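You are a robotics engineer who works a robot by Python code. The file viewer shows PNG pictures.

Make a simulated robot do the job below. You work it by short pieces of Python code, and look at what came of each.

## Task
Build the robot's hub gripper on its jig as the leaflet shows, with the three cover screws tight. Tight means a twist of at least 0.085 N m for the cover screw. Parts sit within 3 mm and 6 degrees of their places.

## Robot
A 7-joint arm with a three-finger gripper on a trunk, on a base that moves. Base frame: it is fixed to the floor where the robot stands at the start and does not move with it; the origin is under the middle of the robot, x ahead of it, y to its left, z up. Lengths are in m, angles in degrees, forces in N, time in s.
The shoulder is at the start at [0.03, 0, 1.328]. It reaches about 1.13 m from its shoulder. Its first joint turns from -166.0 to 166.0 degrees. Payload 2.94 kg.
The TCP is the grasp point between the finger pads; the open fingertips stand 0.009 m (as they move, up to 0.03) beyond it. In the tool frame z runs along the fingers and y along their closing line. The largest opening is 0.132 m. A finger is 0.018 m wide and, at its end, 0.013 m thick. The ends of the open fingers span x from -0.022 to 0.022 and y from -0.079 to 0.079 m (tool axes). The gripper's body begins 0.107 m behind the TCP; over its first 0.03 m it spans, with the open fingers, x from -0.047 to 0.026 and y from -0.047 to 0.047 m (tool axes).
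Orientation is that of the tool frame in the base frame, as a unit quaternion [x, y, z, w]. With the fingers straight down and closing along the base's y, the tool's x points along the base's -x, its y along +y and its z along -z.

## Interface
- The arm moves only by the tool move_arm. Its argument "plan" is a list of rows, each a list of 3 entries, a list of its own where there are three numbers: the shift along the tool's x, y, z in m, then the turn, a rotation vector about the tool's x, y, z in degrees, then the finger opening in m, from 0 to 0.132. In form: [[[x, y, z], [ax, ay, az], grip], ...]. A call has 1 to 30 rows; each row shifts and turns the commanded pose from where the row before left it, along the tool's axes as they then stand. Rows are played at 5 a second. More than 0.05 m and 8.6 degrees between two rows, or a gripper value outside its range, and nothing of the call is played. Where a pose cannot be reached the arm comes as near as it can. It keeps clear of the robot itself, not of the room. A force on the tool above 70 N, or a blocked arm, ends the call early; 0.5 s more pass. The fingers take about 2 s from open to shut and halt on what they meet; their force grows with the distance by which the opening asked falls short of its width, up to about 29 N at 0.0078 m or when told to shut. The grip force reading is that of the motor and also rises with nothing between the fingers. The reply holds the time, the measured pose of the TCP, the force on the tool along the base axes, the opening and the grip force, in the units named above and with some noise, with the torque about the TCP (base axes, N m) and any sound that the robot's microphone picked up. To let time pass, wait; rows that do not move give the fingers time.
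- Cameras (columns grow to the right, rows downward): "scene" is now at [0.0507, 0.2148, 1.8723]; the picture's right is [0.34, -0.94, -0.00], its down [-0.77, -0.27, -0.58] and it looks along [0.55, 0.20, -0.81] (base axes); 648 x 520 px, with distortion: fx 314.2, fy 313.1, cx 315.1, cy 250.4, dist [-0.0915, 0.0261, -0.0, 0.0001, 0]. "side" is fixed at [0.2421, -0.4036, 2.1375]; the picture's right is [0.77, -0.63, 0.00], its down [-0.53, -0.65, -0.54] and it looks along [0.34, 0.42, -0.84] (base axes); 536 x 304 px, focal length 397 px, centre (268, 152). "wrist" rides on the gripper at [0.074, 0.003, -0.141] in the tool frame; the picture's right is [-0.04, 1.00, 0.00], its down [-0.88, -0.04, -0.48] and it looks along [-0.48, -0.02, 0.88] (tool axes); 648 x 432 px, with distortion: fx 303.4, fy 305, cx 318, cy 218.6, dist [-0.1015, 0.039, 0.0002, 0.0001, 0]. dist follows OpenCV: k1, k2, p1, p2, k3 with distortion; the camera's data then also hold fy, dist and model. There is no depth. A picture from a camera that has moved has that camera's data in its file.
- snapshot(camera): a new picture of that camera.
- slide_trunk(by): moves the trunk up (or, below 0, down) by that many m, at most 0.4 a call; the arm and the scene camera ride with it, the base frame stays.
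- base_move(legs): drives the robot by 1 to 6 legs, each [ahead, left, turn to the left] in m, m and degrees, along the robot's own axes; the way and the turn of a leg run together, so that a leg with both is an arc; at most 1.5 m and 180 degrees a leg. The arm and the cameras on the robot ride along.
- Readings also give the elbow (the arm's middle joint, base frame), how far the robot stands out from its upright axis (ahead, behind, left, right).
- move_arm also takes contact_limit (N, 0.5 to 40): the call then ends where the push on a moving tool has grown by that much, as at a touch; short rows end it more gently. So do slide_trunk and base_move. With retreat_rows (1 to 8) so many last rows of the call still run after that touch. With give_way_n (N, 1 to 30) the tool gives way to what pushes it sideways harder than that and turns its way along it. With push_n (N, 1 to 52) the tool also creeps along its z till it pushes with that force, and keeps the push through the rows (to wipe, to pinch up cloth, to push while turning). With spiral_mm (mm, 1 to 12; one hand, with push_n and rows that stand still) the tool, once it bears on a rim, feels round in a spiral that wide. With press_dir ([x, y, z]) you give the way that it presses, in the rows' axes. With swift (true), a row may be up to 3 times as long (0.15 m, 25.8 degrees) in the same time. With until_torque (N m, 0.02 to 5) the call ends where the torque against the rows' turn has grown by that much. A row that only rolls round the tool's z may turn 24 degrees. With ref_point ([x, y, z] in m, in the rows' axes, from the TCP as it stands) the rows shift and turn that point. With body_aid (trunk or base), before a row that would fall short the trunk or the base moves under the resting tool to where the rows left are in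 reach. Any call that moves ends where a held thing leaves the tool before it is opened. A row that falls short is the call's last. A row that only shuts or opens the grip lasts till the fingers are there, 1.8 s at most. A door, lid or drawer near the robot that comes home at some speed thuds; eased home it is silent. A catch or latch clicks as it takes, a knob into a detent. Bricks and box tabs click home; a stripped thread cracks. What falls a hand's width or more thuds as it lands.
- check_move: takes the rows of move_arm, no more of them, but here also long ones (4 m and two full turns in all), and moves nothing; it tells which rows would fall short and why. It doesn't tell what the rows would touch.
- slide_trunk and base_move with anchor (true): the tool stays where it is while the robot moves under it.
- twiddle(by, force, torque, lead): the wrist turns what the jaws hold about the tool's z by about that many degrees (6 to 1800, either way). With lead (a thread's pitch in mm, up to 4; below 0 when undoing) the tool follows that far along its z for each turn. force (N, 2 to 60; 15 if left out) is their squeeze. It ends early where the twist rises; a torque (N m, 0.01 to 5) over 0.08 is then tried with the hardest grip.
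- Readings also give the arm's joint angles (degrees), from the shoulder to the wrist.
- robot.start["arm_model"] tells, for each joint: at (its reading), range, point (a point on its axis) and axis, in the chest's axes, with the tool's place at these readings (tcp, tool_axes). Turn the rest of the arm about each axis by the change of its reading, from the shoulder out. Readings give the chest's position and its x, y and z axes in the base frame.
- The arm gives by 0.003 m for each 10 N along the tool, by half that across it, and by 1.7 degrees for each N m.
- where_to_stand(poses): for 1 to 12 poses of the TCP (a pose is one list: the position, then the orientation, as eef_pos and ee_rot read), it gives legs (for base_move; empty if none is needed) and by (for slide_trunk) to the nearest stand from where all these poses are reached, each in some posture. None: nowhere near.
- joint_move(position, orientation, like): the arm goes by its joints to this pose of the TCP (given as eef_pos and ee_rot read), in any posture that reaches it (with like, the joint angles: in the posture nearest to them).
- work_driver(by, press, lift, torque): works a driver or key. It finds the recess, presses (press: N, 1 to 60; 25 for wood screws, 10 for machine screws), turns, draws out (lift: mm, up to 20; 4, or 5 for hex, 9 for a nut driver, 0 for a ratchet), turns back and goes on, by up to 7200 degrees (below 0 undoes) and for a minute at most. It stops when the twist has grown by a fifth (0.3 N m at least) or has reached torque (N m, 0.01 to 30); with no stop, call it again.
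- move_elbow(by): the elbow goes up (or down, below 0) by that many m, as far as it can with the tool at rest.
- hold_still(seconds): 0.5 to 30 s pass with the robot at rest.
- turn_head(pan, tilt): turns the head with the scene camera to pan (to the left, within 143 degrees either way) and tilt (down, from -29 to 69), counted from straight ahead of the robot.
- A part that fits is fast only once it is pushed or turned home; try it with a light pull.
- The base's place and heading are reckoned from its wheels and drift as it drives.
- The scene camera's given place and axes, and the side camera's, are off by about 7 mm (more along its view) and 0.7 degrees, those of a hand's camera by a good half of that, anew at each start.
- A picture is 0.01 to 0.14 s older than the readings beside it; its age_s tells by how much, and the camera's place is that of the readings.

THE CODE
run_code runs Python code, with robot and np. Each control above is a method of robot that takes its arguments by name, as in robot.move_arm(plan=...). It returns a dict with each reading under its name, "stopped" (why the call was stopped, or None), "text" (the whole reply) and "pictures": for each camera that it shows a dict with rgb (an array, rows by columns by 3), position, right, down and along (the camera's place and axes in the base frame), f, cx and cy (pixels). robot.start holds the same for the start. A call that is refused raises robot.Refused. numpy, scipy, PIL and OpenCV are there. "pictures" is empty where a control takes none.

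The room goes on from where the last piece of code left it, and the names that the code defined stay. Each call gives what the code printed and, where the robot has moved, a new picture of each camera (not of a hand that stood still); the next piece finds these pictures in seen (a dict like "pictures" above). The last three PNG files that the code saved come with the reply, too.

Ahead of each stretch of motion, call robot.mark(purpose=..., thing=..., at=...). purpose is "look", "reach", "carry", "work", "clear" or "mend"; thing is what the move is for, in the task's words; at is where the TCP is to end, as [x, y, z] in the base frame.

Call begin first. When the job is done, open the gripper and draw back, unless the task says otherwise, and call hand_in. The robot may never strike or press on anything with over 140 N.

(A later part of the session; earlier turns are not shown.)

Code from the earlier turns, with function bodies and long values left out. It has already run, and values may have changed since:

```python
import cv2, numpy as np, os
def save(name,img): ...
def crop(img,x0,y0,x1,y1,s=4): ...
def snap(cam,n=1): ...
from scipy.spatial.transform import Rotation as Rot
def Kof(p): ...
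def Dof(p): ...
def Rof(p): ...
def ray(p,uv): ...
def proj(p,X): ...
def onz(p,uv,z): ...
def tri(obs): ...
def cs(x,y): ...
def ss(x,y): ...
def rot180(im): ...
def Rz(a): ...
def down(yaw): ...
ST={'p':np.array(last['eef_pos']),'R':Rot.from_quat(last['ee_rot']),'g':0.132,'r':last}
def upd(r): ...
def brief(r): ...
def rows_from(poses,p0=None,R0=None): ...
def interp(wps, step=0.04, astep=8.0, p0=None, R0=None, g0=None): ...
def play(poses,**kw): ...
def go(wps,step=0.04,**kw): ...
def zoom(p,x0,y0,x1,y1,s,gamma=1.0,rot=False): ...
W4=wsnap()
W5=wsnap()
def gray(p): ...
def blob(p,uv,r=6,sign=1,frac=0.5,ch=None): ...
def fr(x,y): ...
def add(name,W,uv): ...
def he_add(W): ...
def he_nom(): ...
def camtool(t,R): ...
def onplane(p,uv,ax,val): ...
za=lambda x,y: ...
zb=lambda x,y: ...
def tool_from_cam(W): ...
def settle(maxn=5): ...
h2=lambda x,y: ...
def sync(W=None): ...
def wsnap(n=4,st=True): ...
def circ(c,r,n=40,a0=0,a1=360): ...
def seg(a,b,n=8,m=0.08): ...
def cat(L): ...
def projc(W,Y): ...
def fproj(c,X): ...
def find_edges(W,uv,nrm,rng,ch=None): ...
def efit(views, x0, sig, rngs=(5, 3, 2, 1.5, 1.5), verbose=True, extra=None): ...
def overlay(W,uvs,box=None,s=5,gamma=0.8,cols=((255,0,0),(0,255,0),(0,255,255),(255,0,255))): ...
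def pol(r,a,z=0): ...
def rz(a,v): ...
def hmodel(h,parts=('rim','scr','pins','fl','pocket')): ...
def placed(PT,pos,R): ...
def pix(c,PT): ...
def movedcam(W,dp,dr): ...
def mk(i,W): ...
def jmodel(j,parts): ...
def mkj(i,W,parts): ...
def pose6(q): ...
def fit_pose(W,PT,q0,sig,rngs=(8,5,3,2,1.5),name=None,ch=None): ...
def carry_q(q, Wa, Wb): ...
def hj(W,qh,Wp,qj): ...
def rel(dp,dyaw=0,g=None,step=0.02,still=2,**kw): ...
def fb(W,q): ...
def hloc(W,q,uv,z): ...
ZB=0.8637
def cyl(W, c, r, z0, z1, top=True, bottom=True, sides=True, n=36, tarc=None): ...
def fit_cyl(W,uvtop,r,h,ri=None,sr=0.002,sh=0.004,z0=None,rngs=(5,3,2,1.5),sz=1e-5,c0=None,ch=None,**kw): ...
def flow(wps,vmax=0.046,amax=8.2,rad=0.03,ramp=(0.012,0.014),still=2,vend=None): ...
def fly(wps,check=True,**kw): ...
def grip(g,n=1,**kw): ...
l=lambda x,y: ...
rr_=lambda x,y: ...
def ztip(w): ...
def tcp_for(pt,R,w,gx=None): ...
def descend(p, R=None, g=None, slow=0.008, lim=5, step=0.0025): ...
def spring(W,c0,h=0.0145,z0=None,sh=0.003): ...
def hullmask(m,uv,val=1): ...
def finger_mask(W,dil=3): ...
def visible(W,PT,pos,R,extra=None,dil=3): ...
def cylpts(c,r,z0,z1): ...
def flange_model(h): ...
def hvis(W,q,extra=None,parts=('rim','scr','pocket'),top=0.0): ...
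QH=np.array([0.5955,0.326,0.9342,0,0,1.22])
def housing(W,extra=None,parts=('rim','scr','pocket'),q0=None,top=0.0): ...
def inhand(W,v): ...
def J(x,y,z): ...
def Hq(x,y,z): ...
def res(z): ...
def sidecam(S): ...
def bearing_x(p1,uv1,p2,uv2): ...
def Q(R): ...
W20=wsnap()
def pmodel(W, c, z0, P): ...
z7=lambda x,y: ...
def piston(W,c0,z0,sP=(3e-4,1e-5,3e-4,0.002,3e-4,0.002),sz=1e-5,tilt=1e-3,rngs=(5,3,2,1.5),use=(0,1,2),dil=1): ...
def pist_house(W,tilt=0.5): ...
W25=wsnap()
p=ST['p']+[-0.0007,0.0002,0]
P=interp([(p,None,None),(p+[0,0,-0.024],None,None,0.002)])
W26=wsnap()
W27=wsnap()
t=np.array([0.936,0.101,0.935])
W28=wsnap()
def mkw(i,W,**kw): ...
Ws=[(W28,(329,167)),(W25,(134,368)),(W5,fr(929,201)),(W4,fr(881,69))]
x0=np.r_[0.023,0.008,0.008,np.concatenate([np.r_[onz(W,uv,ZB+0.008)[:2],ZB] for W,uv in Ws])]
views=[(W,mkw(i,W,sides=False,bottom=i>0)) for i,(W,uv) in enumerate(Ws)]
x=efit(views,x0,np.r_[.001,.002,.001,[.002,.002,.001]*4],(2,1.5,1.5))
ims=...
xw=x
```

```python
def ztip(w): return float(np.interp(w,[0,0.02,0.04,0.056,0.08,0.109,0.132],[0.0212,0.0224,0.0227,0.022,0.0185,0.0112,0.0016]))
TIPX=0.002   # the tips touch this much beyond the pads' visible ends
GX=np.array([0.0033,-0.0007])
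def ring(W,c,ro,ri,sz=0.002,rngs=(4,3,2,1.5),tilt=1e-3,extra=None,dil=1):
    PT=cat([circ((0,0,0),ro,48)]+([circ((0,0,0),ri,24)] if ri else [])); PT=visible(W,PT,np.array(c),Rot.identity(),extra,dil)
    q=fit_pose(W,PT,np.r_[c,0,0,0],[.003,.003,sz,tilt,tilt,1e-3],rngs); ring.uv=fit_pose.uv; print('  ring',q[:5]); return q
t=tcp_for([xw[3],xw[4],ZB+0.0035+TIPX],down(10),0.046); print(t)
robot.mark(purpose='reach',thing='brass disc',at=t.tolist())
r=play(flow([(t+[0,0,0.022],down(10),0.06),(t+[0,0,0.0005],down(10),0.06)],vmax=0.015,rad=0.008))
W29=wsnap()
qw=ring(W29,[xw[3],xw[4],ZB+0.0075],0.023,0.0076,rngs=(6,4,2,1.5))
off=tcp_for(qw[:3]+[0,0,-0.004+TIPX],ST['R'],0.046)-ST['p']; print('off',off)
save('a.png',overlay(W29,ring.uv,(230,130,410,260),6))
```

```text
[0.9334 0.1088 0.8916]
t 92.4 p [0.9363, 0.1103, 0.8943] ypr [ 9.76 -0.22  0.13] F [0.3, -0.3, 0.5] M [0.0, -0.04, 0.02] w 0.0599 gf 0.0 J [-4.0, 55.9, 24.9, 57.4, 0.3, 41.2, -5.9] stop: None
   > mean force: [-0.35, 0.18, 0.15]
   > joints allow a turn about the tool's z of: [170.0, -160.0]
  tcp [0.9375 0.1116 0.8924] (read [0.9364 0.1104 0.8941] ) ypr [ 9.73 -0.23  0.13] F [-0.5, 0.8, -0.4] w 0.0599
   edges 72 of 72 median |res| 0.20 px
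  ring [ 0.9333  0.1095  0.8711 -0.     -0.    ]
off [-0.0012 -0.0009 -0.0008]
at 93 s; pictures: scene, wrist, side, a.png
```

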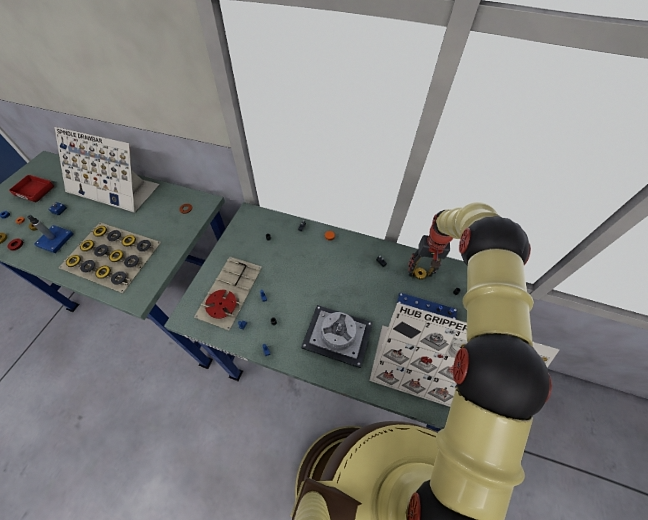

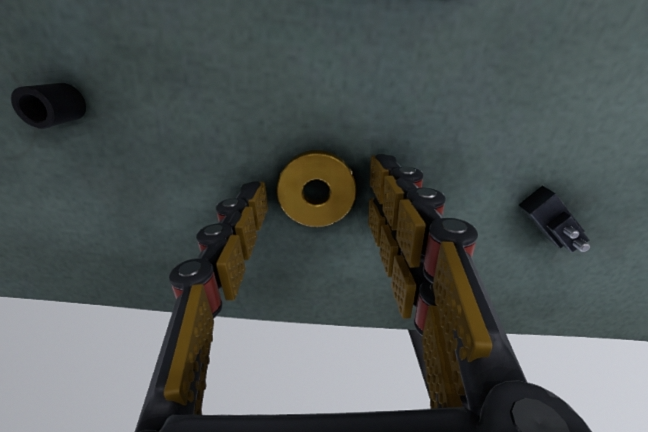

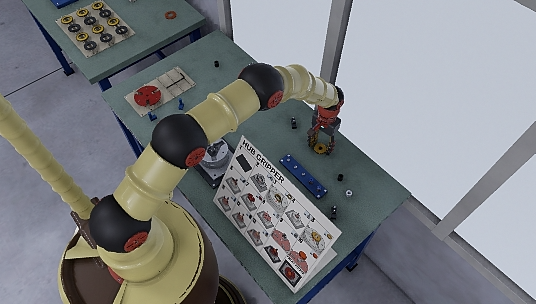

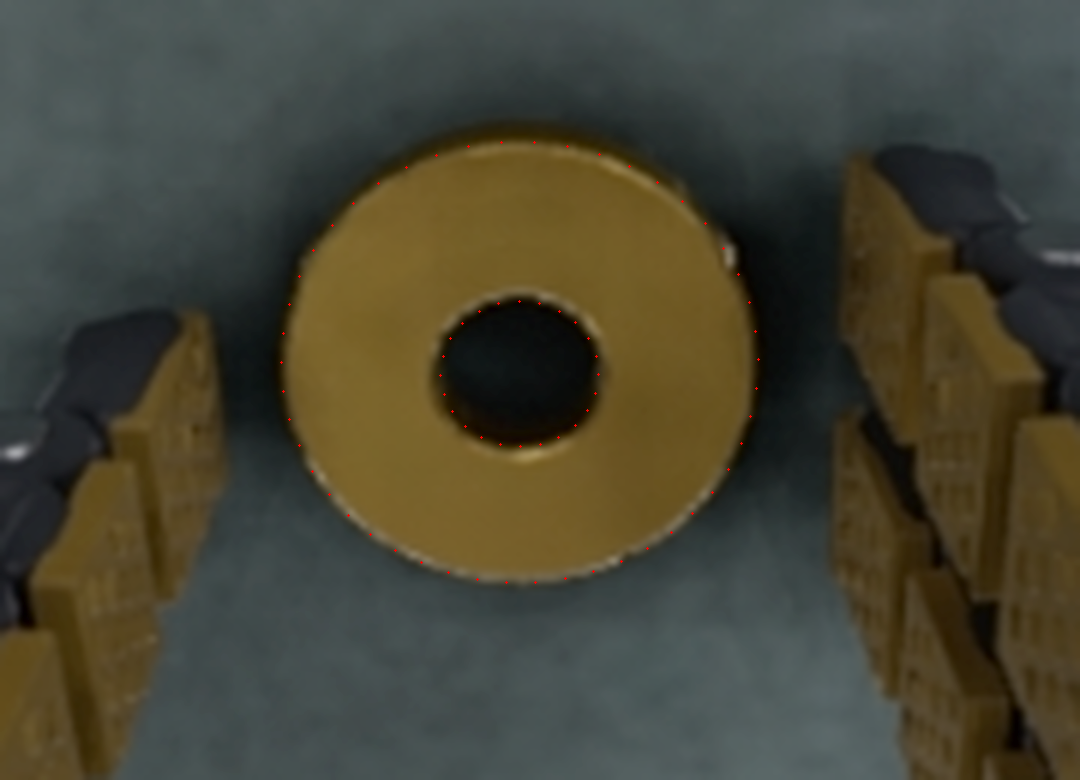

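```python
p=ST['p']+off+[0,0,-0.0004]
r=play([(p,ST['R'],0.052),(p,ST['R'],0.052),(p,ST['R'],0.041)])
W30=wsnap()
qw=ring(W30,qw[:3],0.023,0.0076,tilt=1.0); WSH=W30['tR'].inv().apply(qw[:3]-W30['tp']); print('in hand',WSH)
save('a.png',overlay(W30,ring.uv,(230,130,410,260),6))
```

```text
t 94.7 p [0.9357, 0.1099, 0.8932] ypr [9.76 0.01 0.11] F [-1.1, -0.4, 0.2] M [0.06, 0.0, -0.01] w 0.045 gf 10.9 J [-4.0, 56.2, 24.9, 57.3, 0.1, 41.3, -5.8] stop: None
   > mean force: [0.16, -0.07, 0.25]
   > joints allow a turn about the tool's z of: [170.0, -160.0]
  tcp [0.9347 0.1109 0.8917] (read [0.9343 0.1112 0.8918] ) ypr [ 9.76  0.08 -0.03] F [0.2, 0.3, -0.7] w 0.045
   edges 59 of 59 median |res| 0.19 px
  ring [ 0.9312  0.1098  0.8727 -0.4177  0.3838]
in hand [ 0.0035 -0.0005  0.019 ]
at 96 s; pictures: scene, wrist, side, a.png
```

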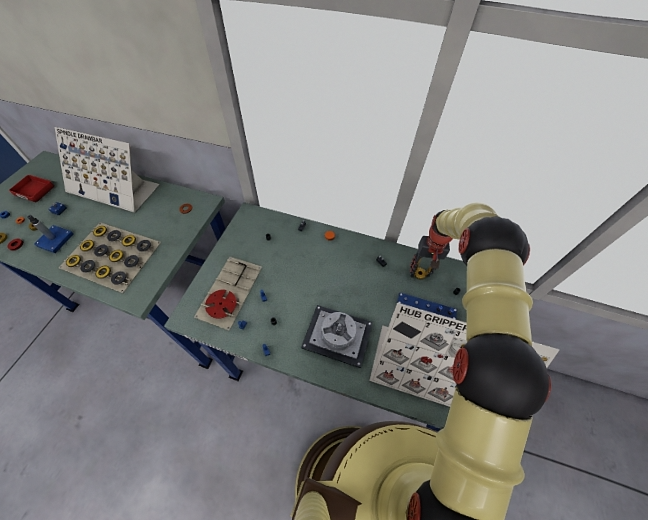

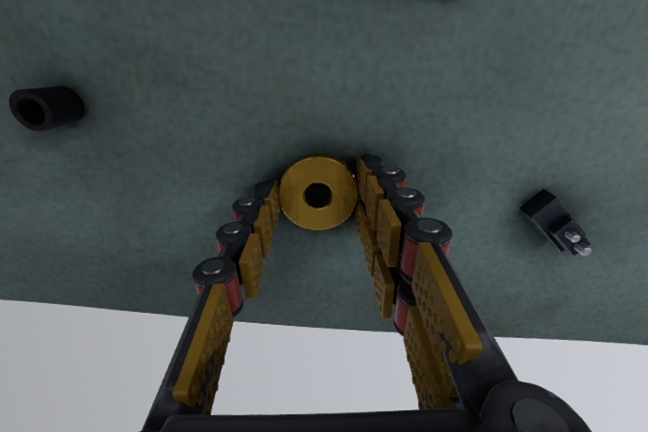

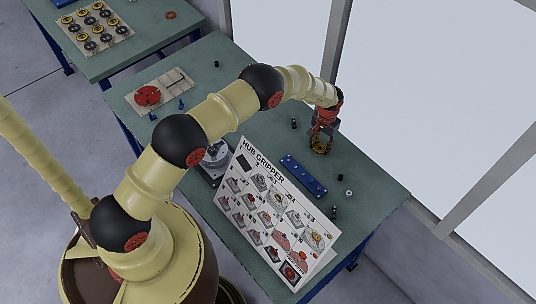

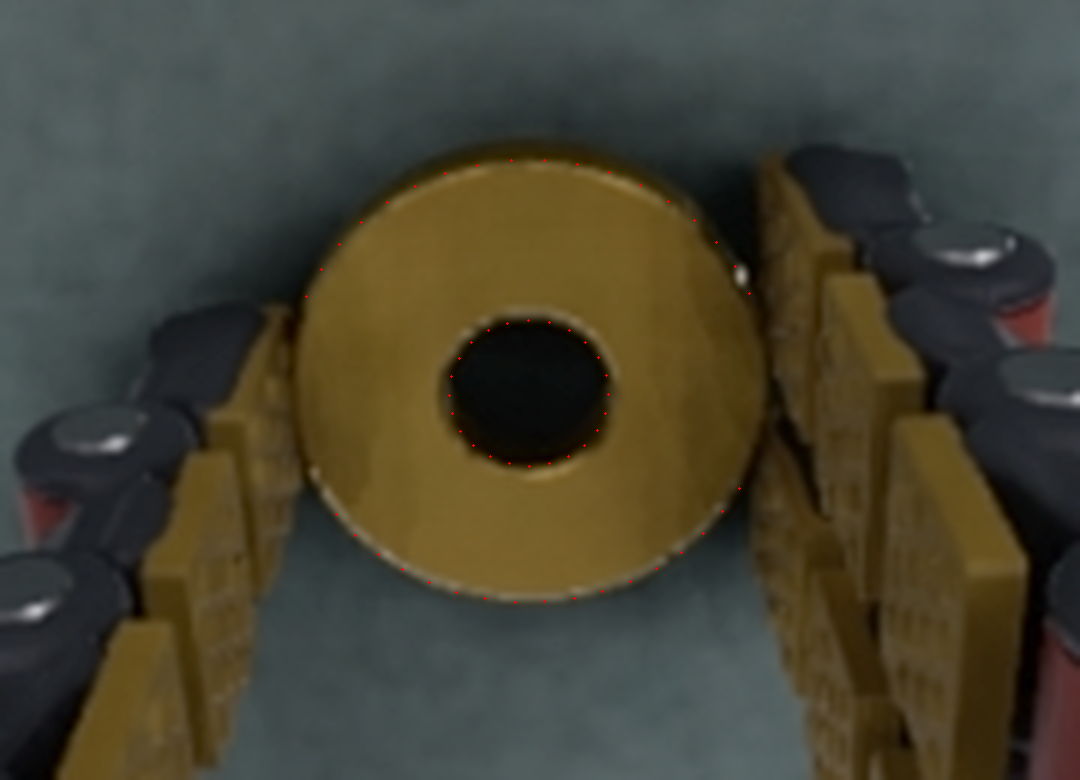

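```python
WSH=np.array([0.0032,-0.0005,0.0197])
Rt=down(10); t=QH[:3]+[0,0,0.0275+0.008+0.0075]-Rt.apply(WSH-[0.002,0,0])
robot.mark(purpose='carry',thing='brass disc',at=t.tolist())
r=fly([(ST['p']+[0,0,0.07],None,0.041),([0.78,0.30,1.02],Rt,0.041),(t+[0.01,0,0.018],Rt,0.041),(t,Rt,0.041)],rad=0.05)
W31=wsnap()
def wash_house(W):
    s=inhand(W,WSH); q=housing(W,cylpts(s,0.0235,s[2]-0.008,s[2]))
    x=ring(W,s,0.023,0.0076,sz=0.0005,tilt=0.7,rngs=(3,2,1.5)); p,R=pose6(q); d=R.inv().apply(x[:3]-p)
    print('disc top in housing frame',d,'need',-R.apply([d[0],d[1],0])[:2],'tilt',x[3:5]-q[3:5],'in hand',W['tR'].inv().apply(x[:3]-W['tp']))
    save('a.png',overlay(W,[housing.uv,ring.uv,fproj(W,R.apply(circ((0,0,0.0275),0.0048,24)[0])+p)])); return q,x,-R.apply([d[0],d[1],0])
q,x,need=wash_house(W31)
```

```text
18 rows
t 99.9 p [0.5951, 0.3278, 0.9989] ypr [9.76 0.01 0.11] F [0.0, -0.2, -1.5] M [0.03, 0.04, -0.04] w 0.045 gf 11.5 J [-35.1, 14.8, 41.3, 101.2, 0.0, 22.5, 25.3] stop: None
   > mean force: [0.24, -0.03, -1.11]
   > joints allow a turn about the tool's z of: [140.0, -190.0]
  tcp [0.5951 0.3289 0.9998] (read [0.5954 0.3279 0.9989] ) ypr [ 9.75  0.01 -0.07] F [-0.3, -0.7, -1.1] w 0.045
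   edges 119 of 119 median |res| 0.14 px
   edges 118 of 118 median |res| 0.13 px
  housing [ 0.5939  0.327   0.9358 -0.5438  0.2227  1.2787] sd [0.0001 0.0001 0.0002]
   edges 60 of 60 median |res| 0.34 px
  ring [ 0.5921  0.3279  0.9796 -0.1305  0.5857]
disc top in housing frame [-0.002   0.0006  0.0438] need [ 0.002  -0.0006] tilt [0.4133 0.363 ] in hand [ 0.0032 -0.0004  0.0202]
at 101 s; pictures: scene, wrist, side, a.png
```

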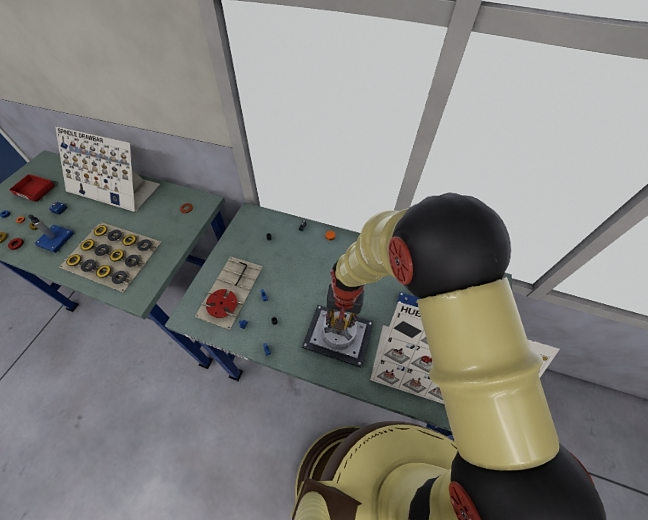

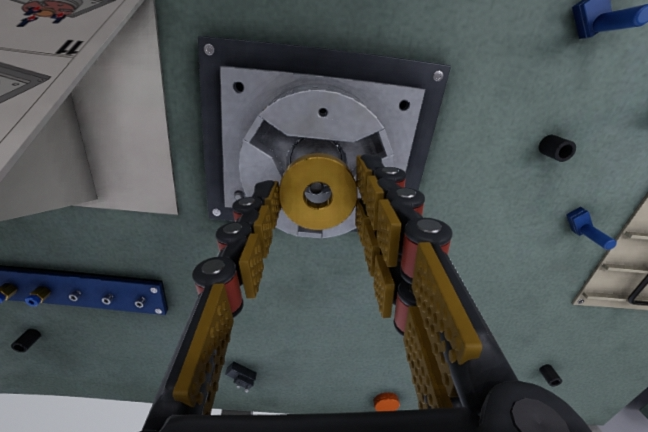

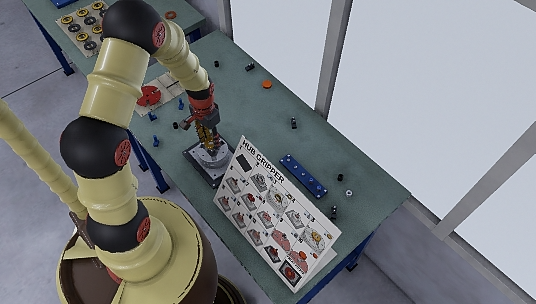

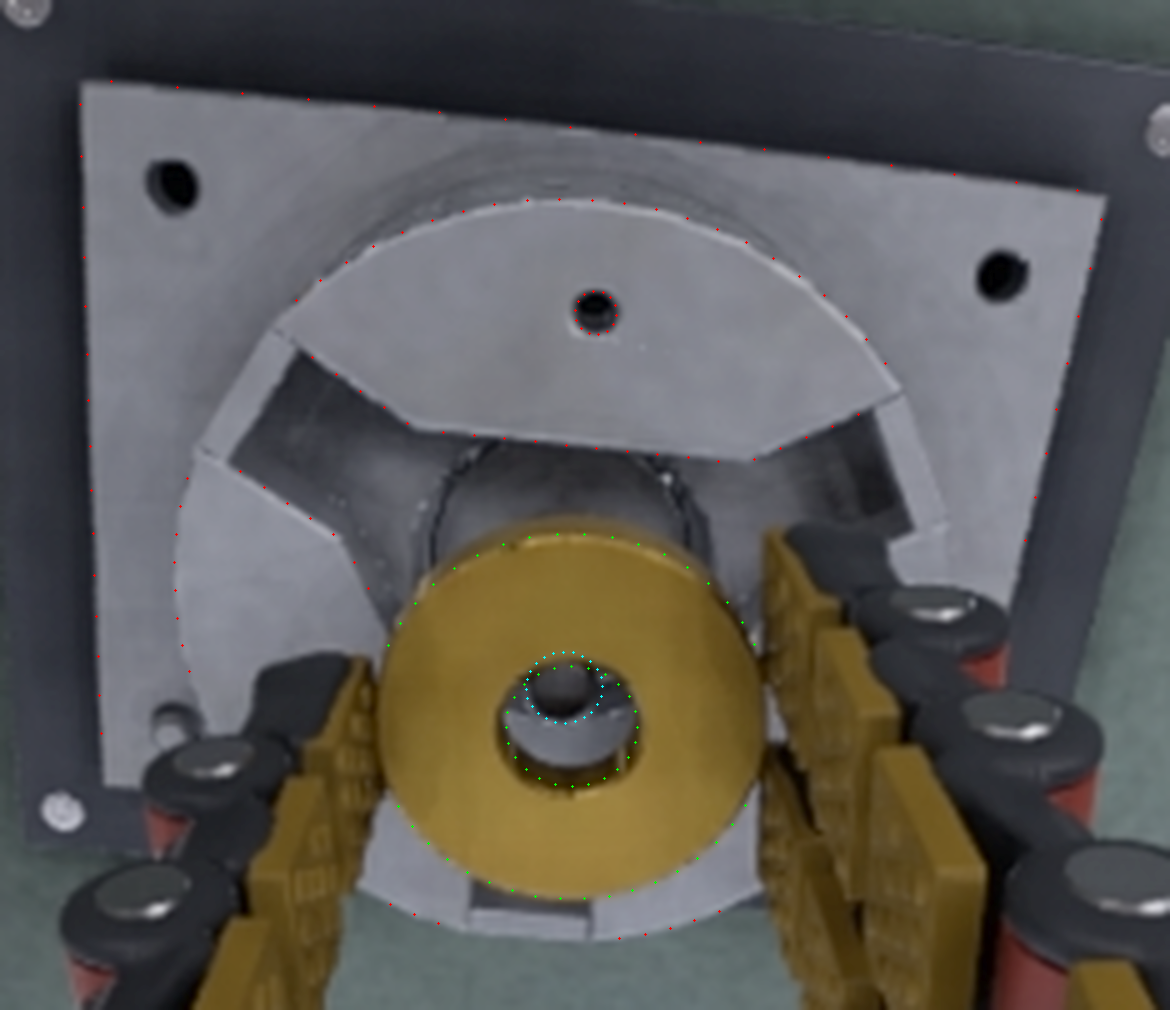

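```python
p=ST['p']+need
r=play(flow([(p+[0,0,-0.005],None,None),(p+[0,0,-0.034],None,None)],vmax=0.01,rad=0.004))
W32=wsnap(); q,x,need=wash_house(W32); print('tcp over top',W32['tp'][2]-q[2])
```

```text
t 102.4 p [0.5961, 0.3251, 0.9656] ypr [9.76 0.01 0.11] F [0.4, -0.9, -1.7] M [0.0, 0.02, -0.03] w 0.045 gf 10.8 J [-34.7, 18.3, 42.9, 99.2, 0.0, 19.3, 24.9] stop: None
   > mean force: [-0.18, -0.28, -1.13]
   > joints allow a turn about the tool's z of: [140.0, -190.0]
  tcp [0.5956 0.3247 0.9653] (read [0.5963 0.3252 0.9656] ) ypr [ 9.8   0.13 -0.05] F [-0.2, 0.5, -1.4] w 0.045
   edges 115 of 115 median |res| 0.14 px
   edges 115 of 115 median |res| 0.14 px
  housing [ 0.593   0.3259  0.9346 -0.44    0.3423  1.3129] sd [0.0001 0.0001 0.0002]
   edges 60 of 60 median |res| 0.42 px
  ring [0.5924 0.3234 0.9453 0.1588 0.3116]
disc top in housing frame [-0.0007 -0.0026  0.0108] need [0.0006 0.0026] tilt [ 0.5988 -0.0307] in hand [ 0.0034 -0.0007  0.02  ]
tcp over top 0.03077263024980137
at 103 s; pictures: scene, wrist, side, a.png
```

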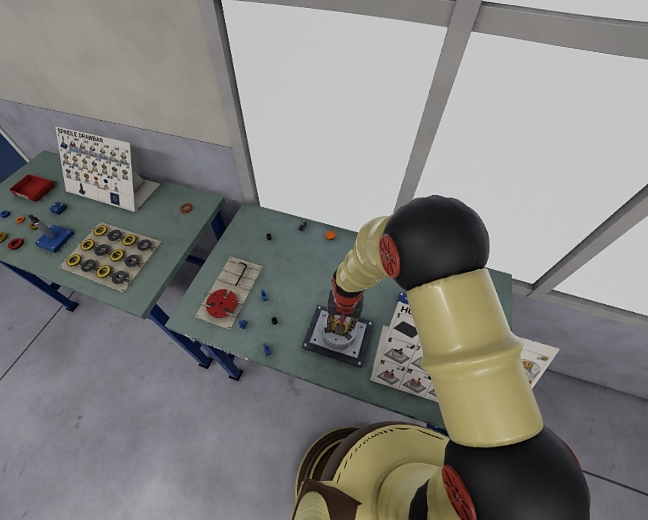

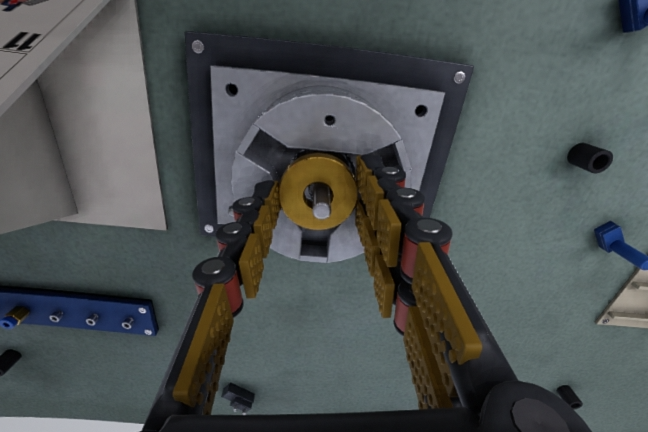

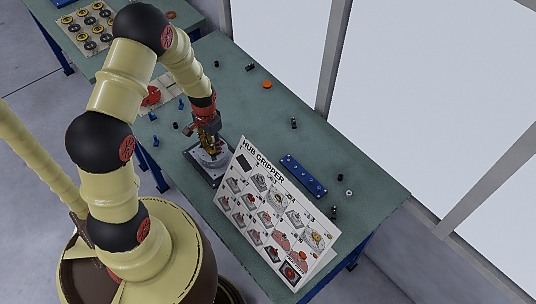

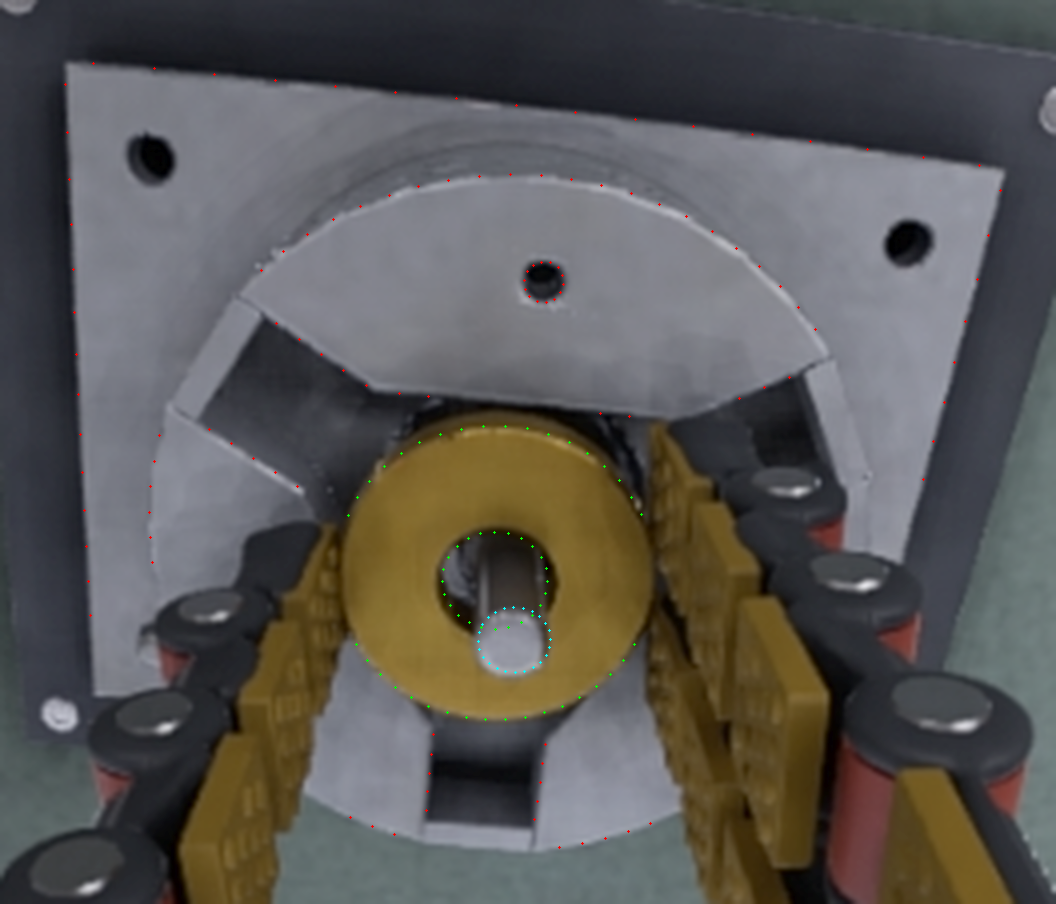

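```python
WSH=np.array([0.0033,-0.0005,0.020])
def ring(W,c,ro,ri,sz=0.002,rngs=(4,3,2,1.5),tilt=1e-3,extra=None,dil=1):
    PT=cat([circ((0,0,0),ro,48)]+([circ((0,0,0),ri,24)] if ri else [])); PT=visible(W,PT,np.array(c),Rot.identity(),extra,dil)
    q=fit_pose(W,PT,np.r_[c,0,0,0],[.003,.003,sz,tilt,tilt,1e-3],rngs); ring.uv=fit_pose.uv; print('  ring',q[:5]); return q
def wash_house(W):
    s=inhand(W,WSH); q=housing(W,cylpts(s,0.0235,s[2]-0.008,s[2]))
    x=ring(W,s,0.023,0.0083,sz=0.0005,tilt=0.7,rngs=(3,2,1.5),extra=cylpts(q[:3],0.005,s[2],q[2]+0.028)); p,R=pose6(q); d=R.inv().apply(x[:3]-p)
    print('disc top in housing frame',d,'need',-R.apply([d[0],d[1],0])[:2],'tilt',x[3:5]-q[3:5],'in hand',W['tR'].inv().apply(x[:3]-W['tp']),'tcp over top',W['tp'][2]-q[2])
    save('a.png',overlay(W,[housing.uv,ring.uv,fproj(W,R.apply(circ((0,0,0.0275),0.0048,24)[0])+p)])); return q,x,-R.apply([d[0],d[1],0])
r=rel(need*0.9+[0,0,-0.002],still=3)
W33=wsnap(); q,x,need=wash_house(W33)
```

```text
t 103.8 p [0.5975, 0.328, 0.9633] ypr [9.76 0.01 0.11] F [0.1, -0.1, -0.5] M [0.0, -0.01, 0.0] w 0.045 gf 11.2 J [-34.8, 18.7, 43.0, 98.8, 0.0, 19.2, 25.0] stop: None
   > mean force: [-0.09, 0.11, -0.88]
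   > joints allow a turn about the tool's z of: [140.0, -190.0]
  tcp [0.5962 0.3282 0.9621] (read [0.5976 0.3282 0.9632] ) ypr [ 9.65  0.03 -0.02] F [0.1, -0.3, -0.9] w 0.045
   edges 118 of 118 median |res| 0.13 px
   edges 115 of 115 median |res| 0.13 px
  housing [ 0.5929  0.3274  0.9344 -0.4067  0.243   1.1541] sd [0.0001 0.0001 0.0002]
   edges 52 of 52 median |res| 0.30 px
  ring [ 0.5931  0.3269  0.942  -0.1209  0.2513]
disc top in housing frame [ 0.0002 -0.0006  0.0076] need [-0.0002  0.0006] tilt [0.2858 0.0083] in hand [ 0.0033 -0.0007  0.0201] tcp over top 0.027716874658349044
at 104 s; pictures: scene, wrist, side, a.png
```

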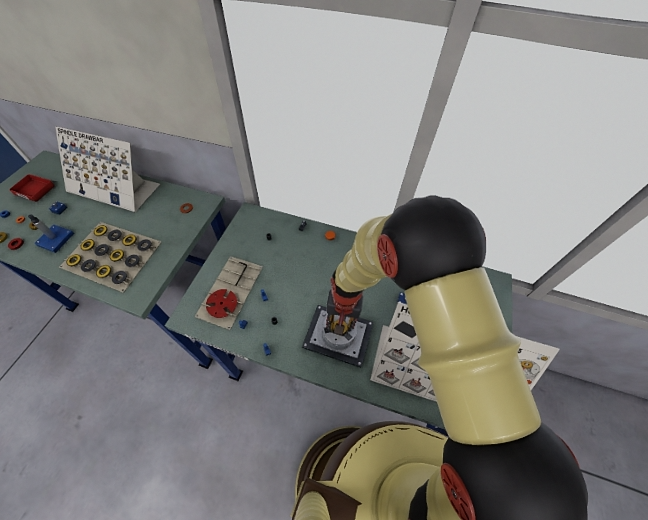

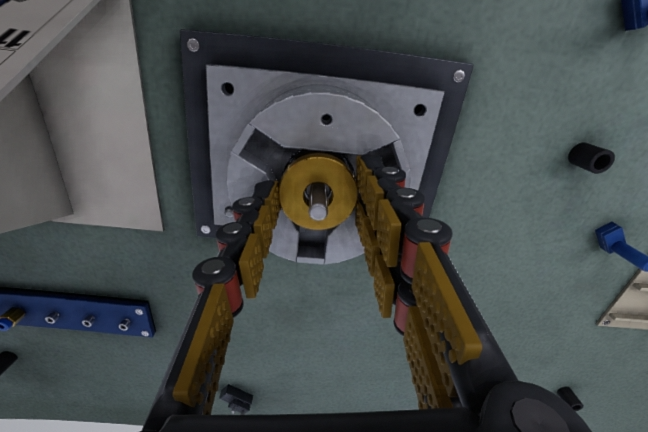

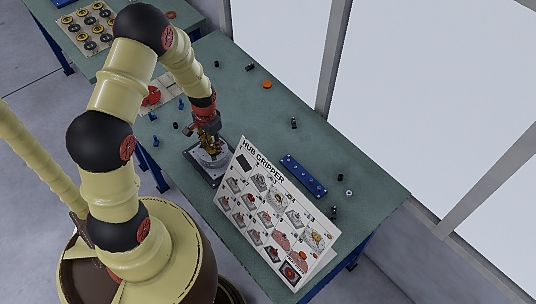

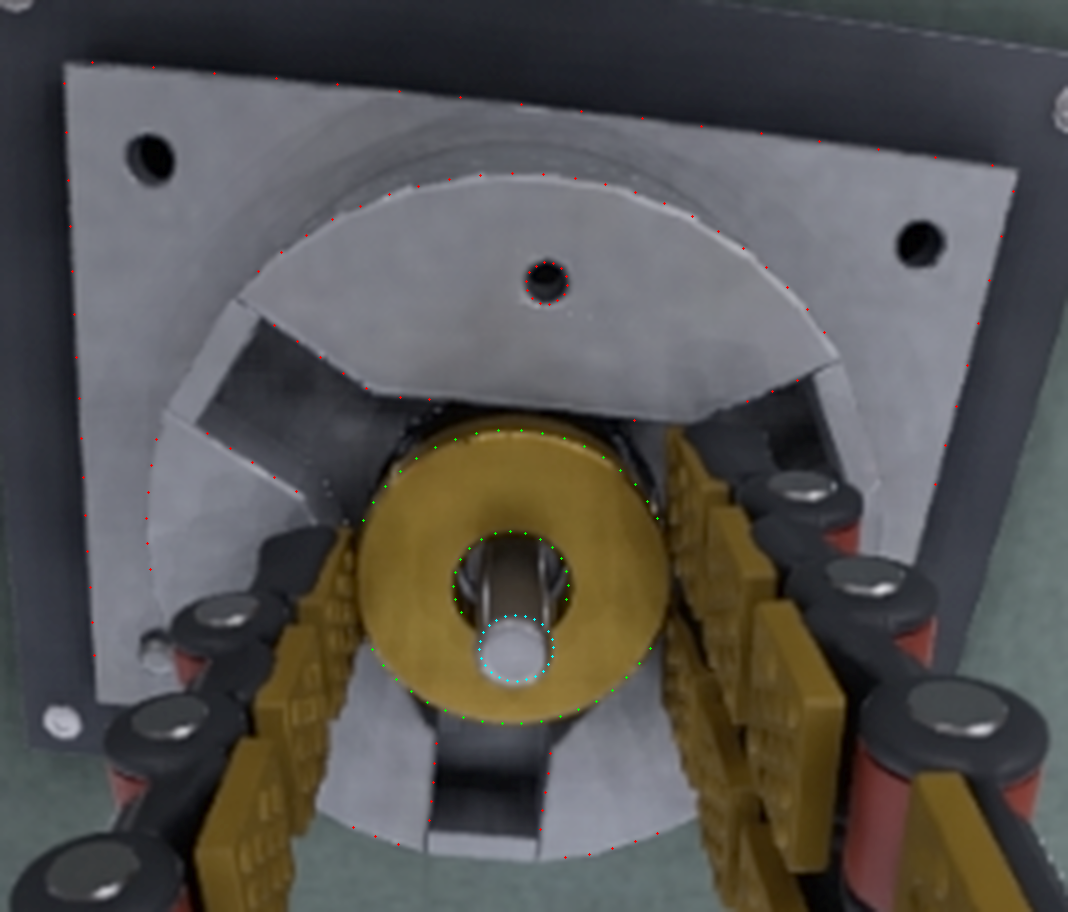

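```python
r=rel(need+[0,0,-0.0025],still=3)
W34=wsnap(); q,x,need=wash_house(W34)
```

```text
t 105.2 p [0.5959, 0.3276, 0.9616] ypr [9.76 0.01 0.11] F [-1.8, 0.6, 2.2] M [0.03, 0.05, 0.0] w 0.045 gf 11.1 J [-34.8, 19.0, 43.0, 98.6, 0.2, 19.1, 24.9] stop: None
   > mean force: [-0.53, 0.06, 1.89]
   > joints allow a turn about the tool's z of: [140.0, -190.0]
  tcp [0.5972 0.3276 0.9608] (read [0.596  0.3276 0.9616] ) ypr [ 9.8   0.02 -0.02] F [-2.3, 1.2, 2.0] w 0.045
   edges 117 of 117 median |res| 0.14 px
   edges 115 of 115 median |res| 0.13 px
  housing [ 0.5939  0.3263  0.9347 -0.4091  0.189   1.2693] sd [0.0001 0.0001 0.0001]
   edges 51 of 51 median |res| 0.28 px
  ring [ 0.5941  0.3263  0.9406 -0.272   0.2632]
disc top in housing frame [0.0002 0.     0.006 ] need [-0.0002 -0.    ] tilt [0.137  0.0741] in hand [ 0.0032 -0.0007  0.0201] tcp over top 0.026098880842506
at 106 s; pictures: scene, wrist, side, a.png
```

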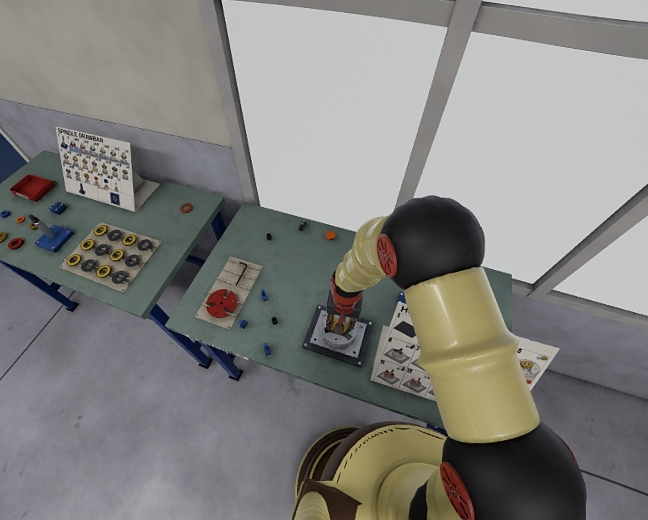

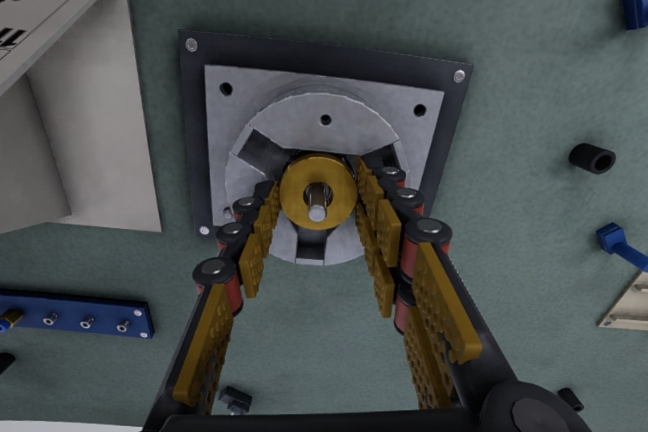

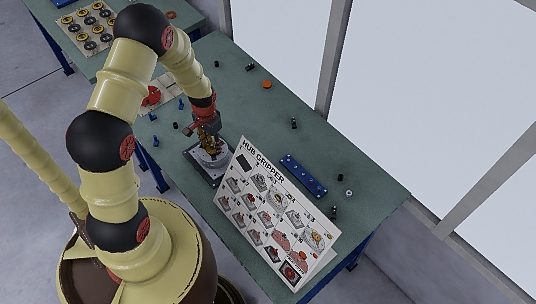

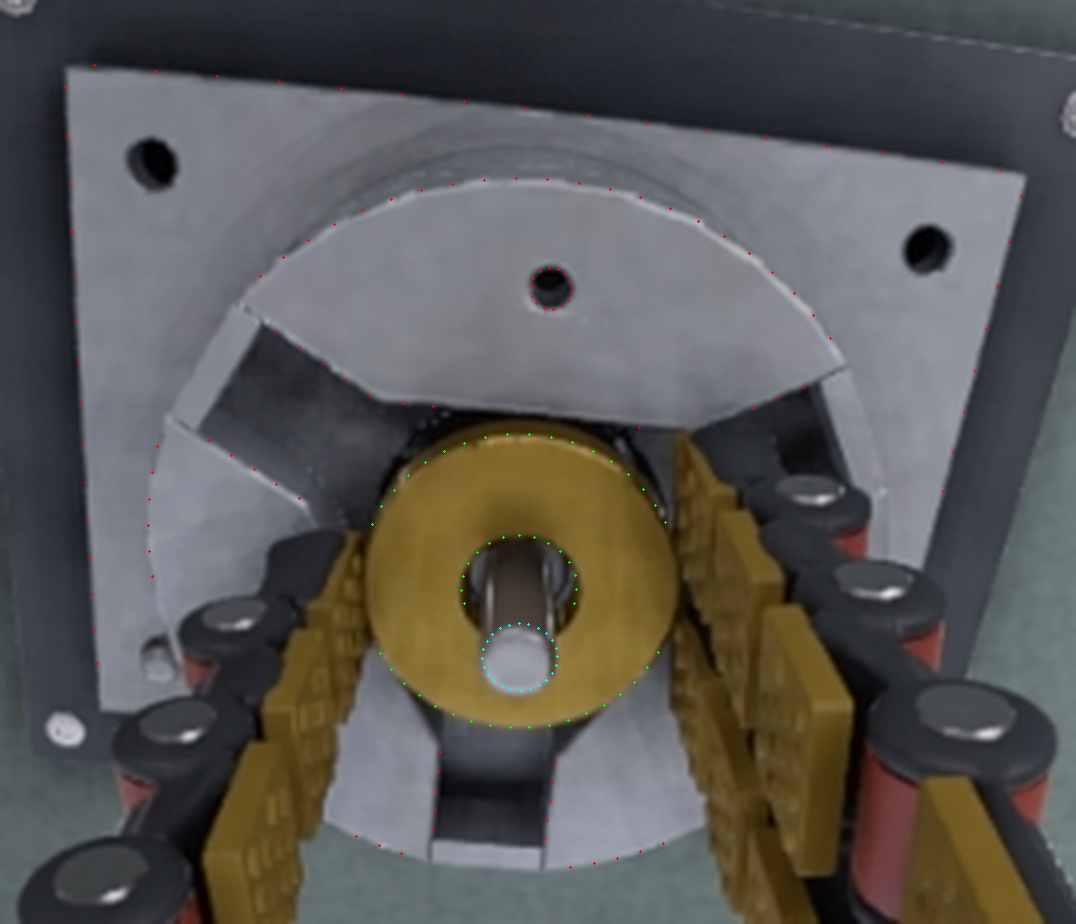

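```python
TIPX=0.0035
robot.mark(purpose='clear',thing='brass disc',at=ST['p'].tolist())
r=grip(0.058)
W35=wsnap(); q=housing(W35); p,R=pose6(q)
x=ring(W35,p+[0,0,-0.0135],0.023,0.0083,sz=0.003,tilt=2,rngs=(4,3,2,1.5),extra=[cylpts(q[:3],0.008,q[2]-0.014,q[2]-0.002),cylpts(q[:3],0.005,q[2],q[2]+0.028),R.apply(np.array([[-0.0235,-0.03,0],[-0.0235,0.03,0],[-0.05,0.03,0],[-0.05,-0.03,0]]))+p])
print(R.inv().apply(x[:3]-p),x[3:5]-q[3:5])
save('a.png',overlay(W35,ring.uv,(250,120,390,260),8))
```

```text
t 107.9 p [0.5962, 0.3272, 0.9611] ypr [ 9.76  0.   -0.  ] F [-0.3, 0.0, -0.5] M [0.0, -0.02, 0.0] w 0.058 gf 0.1 J [-34.8, 19.1, 43.0, 98.6, 0.0, 19.1, 25.1] stop: None
   > mean force: [0.0, -0.01, -0.13]
   > joints allow a turn about the tool's z of: [140.0, -190.0]
  tcp [0.597  0.327  0.9606] (read [0.597  0.3267 0.9601] ) ypr [ 9.71  0.14 -0.14] F [-0.5, 0.6, -0.1] w 0.058
   edges 141 of 141 median |res| 0.15 px
   edges 139 of 139 median |res| 0.14 px
  housing [ 0.5939  0.3267  0.9348 -0.4851  0.2099  1.2009] sd [0.0001 0.0001 0.0001]
   edges 31 of 31 median |res| 0.13 px
  ring [0.5933 0.3265 0.9212 0.4845 1.4909]
[-0.0006 -0.0001 -0.0136] [0.9696 1.281 ]
at 109 s; pictures: scene, wrist, side, a.png
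```

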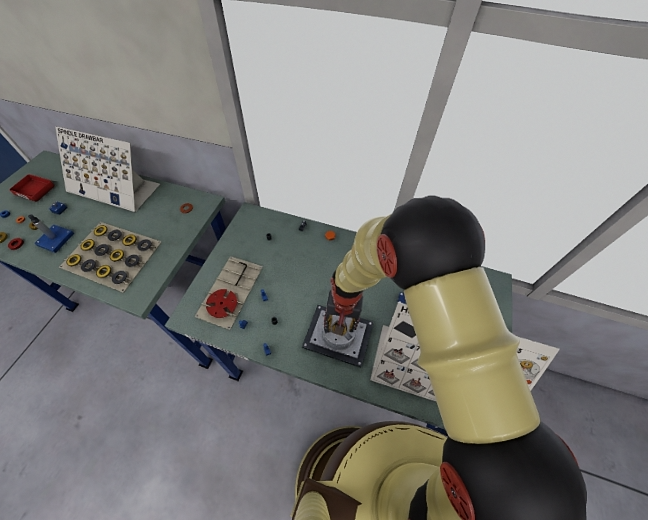

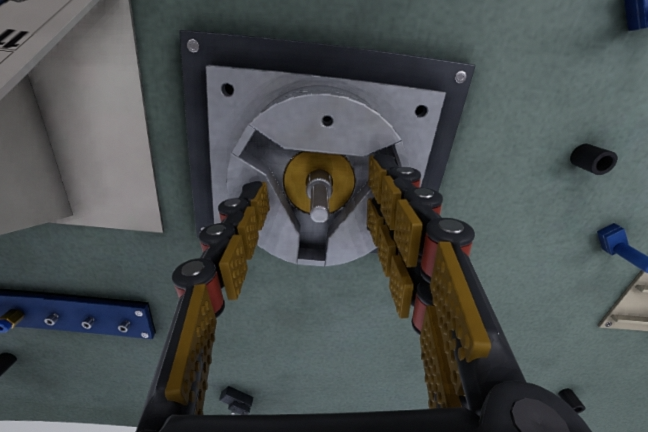

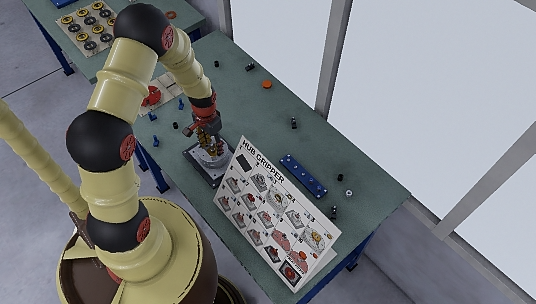

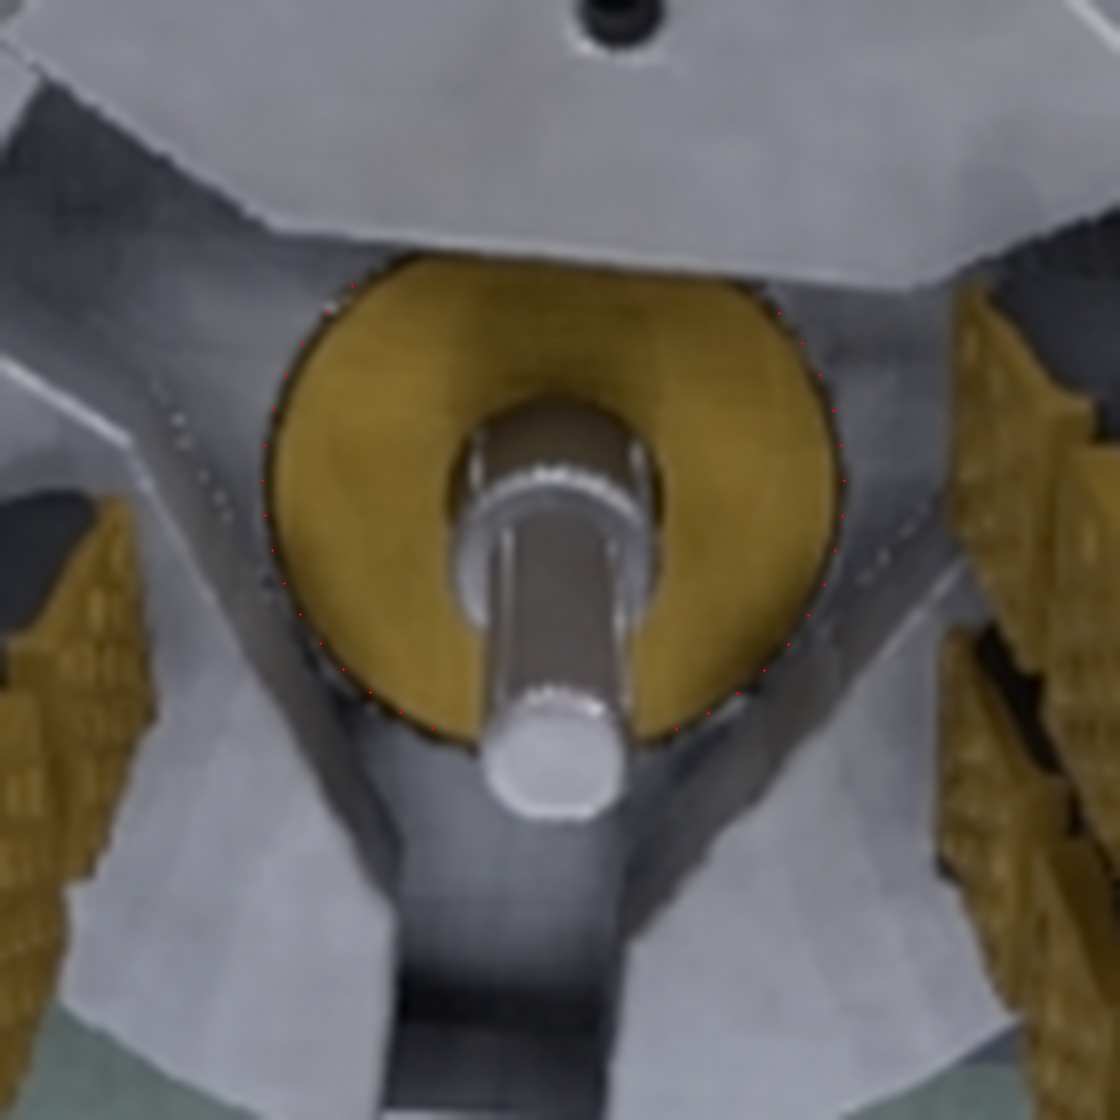

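```python
save('a.png',np.hstack([zoom(W29,510,175,600,265,8,0.5),zoom(W28,485,155,575,245,8,0.5)]))
save('b.png',np.hstack([zoom(W5,255,305,305,355,10,0.5),zoom(W20,300,275,350,325,10,0.5),zoom(W35,212,378,262,428,10,0.5)]))
S35=snap('side',6); save('c.png',np.hstack([zoom(S35,235,52,265,82,14,0.6),zoom(S35,279,108,309,138,14,0.6),zoom(S35,319,198,349,228,14,0.6)]))
```

```text
at 109 s; pictures: a.png, b.png, c.png
```

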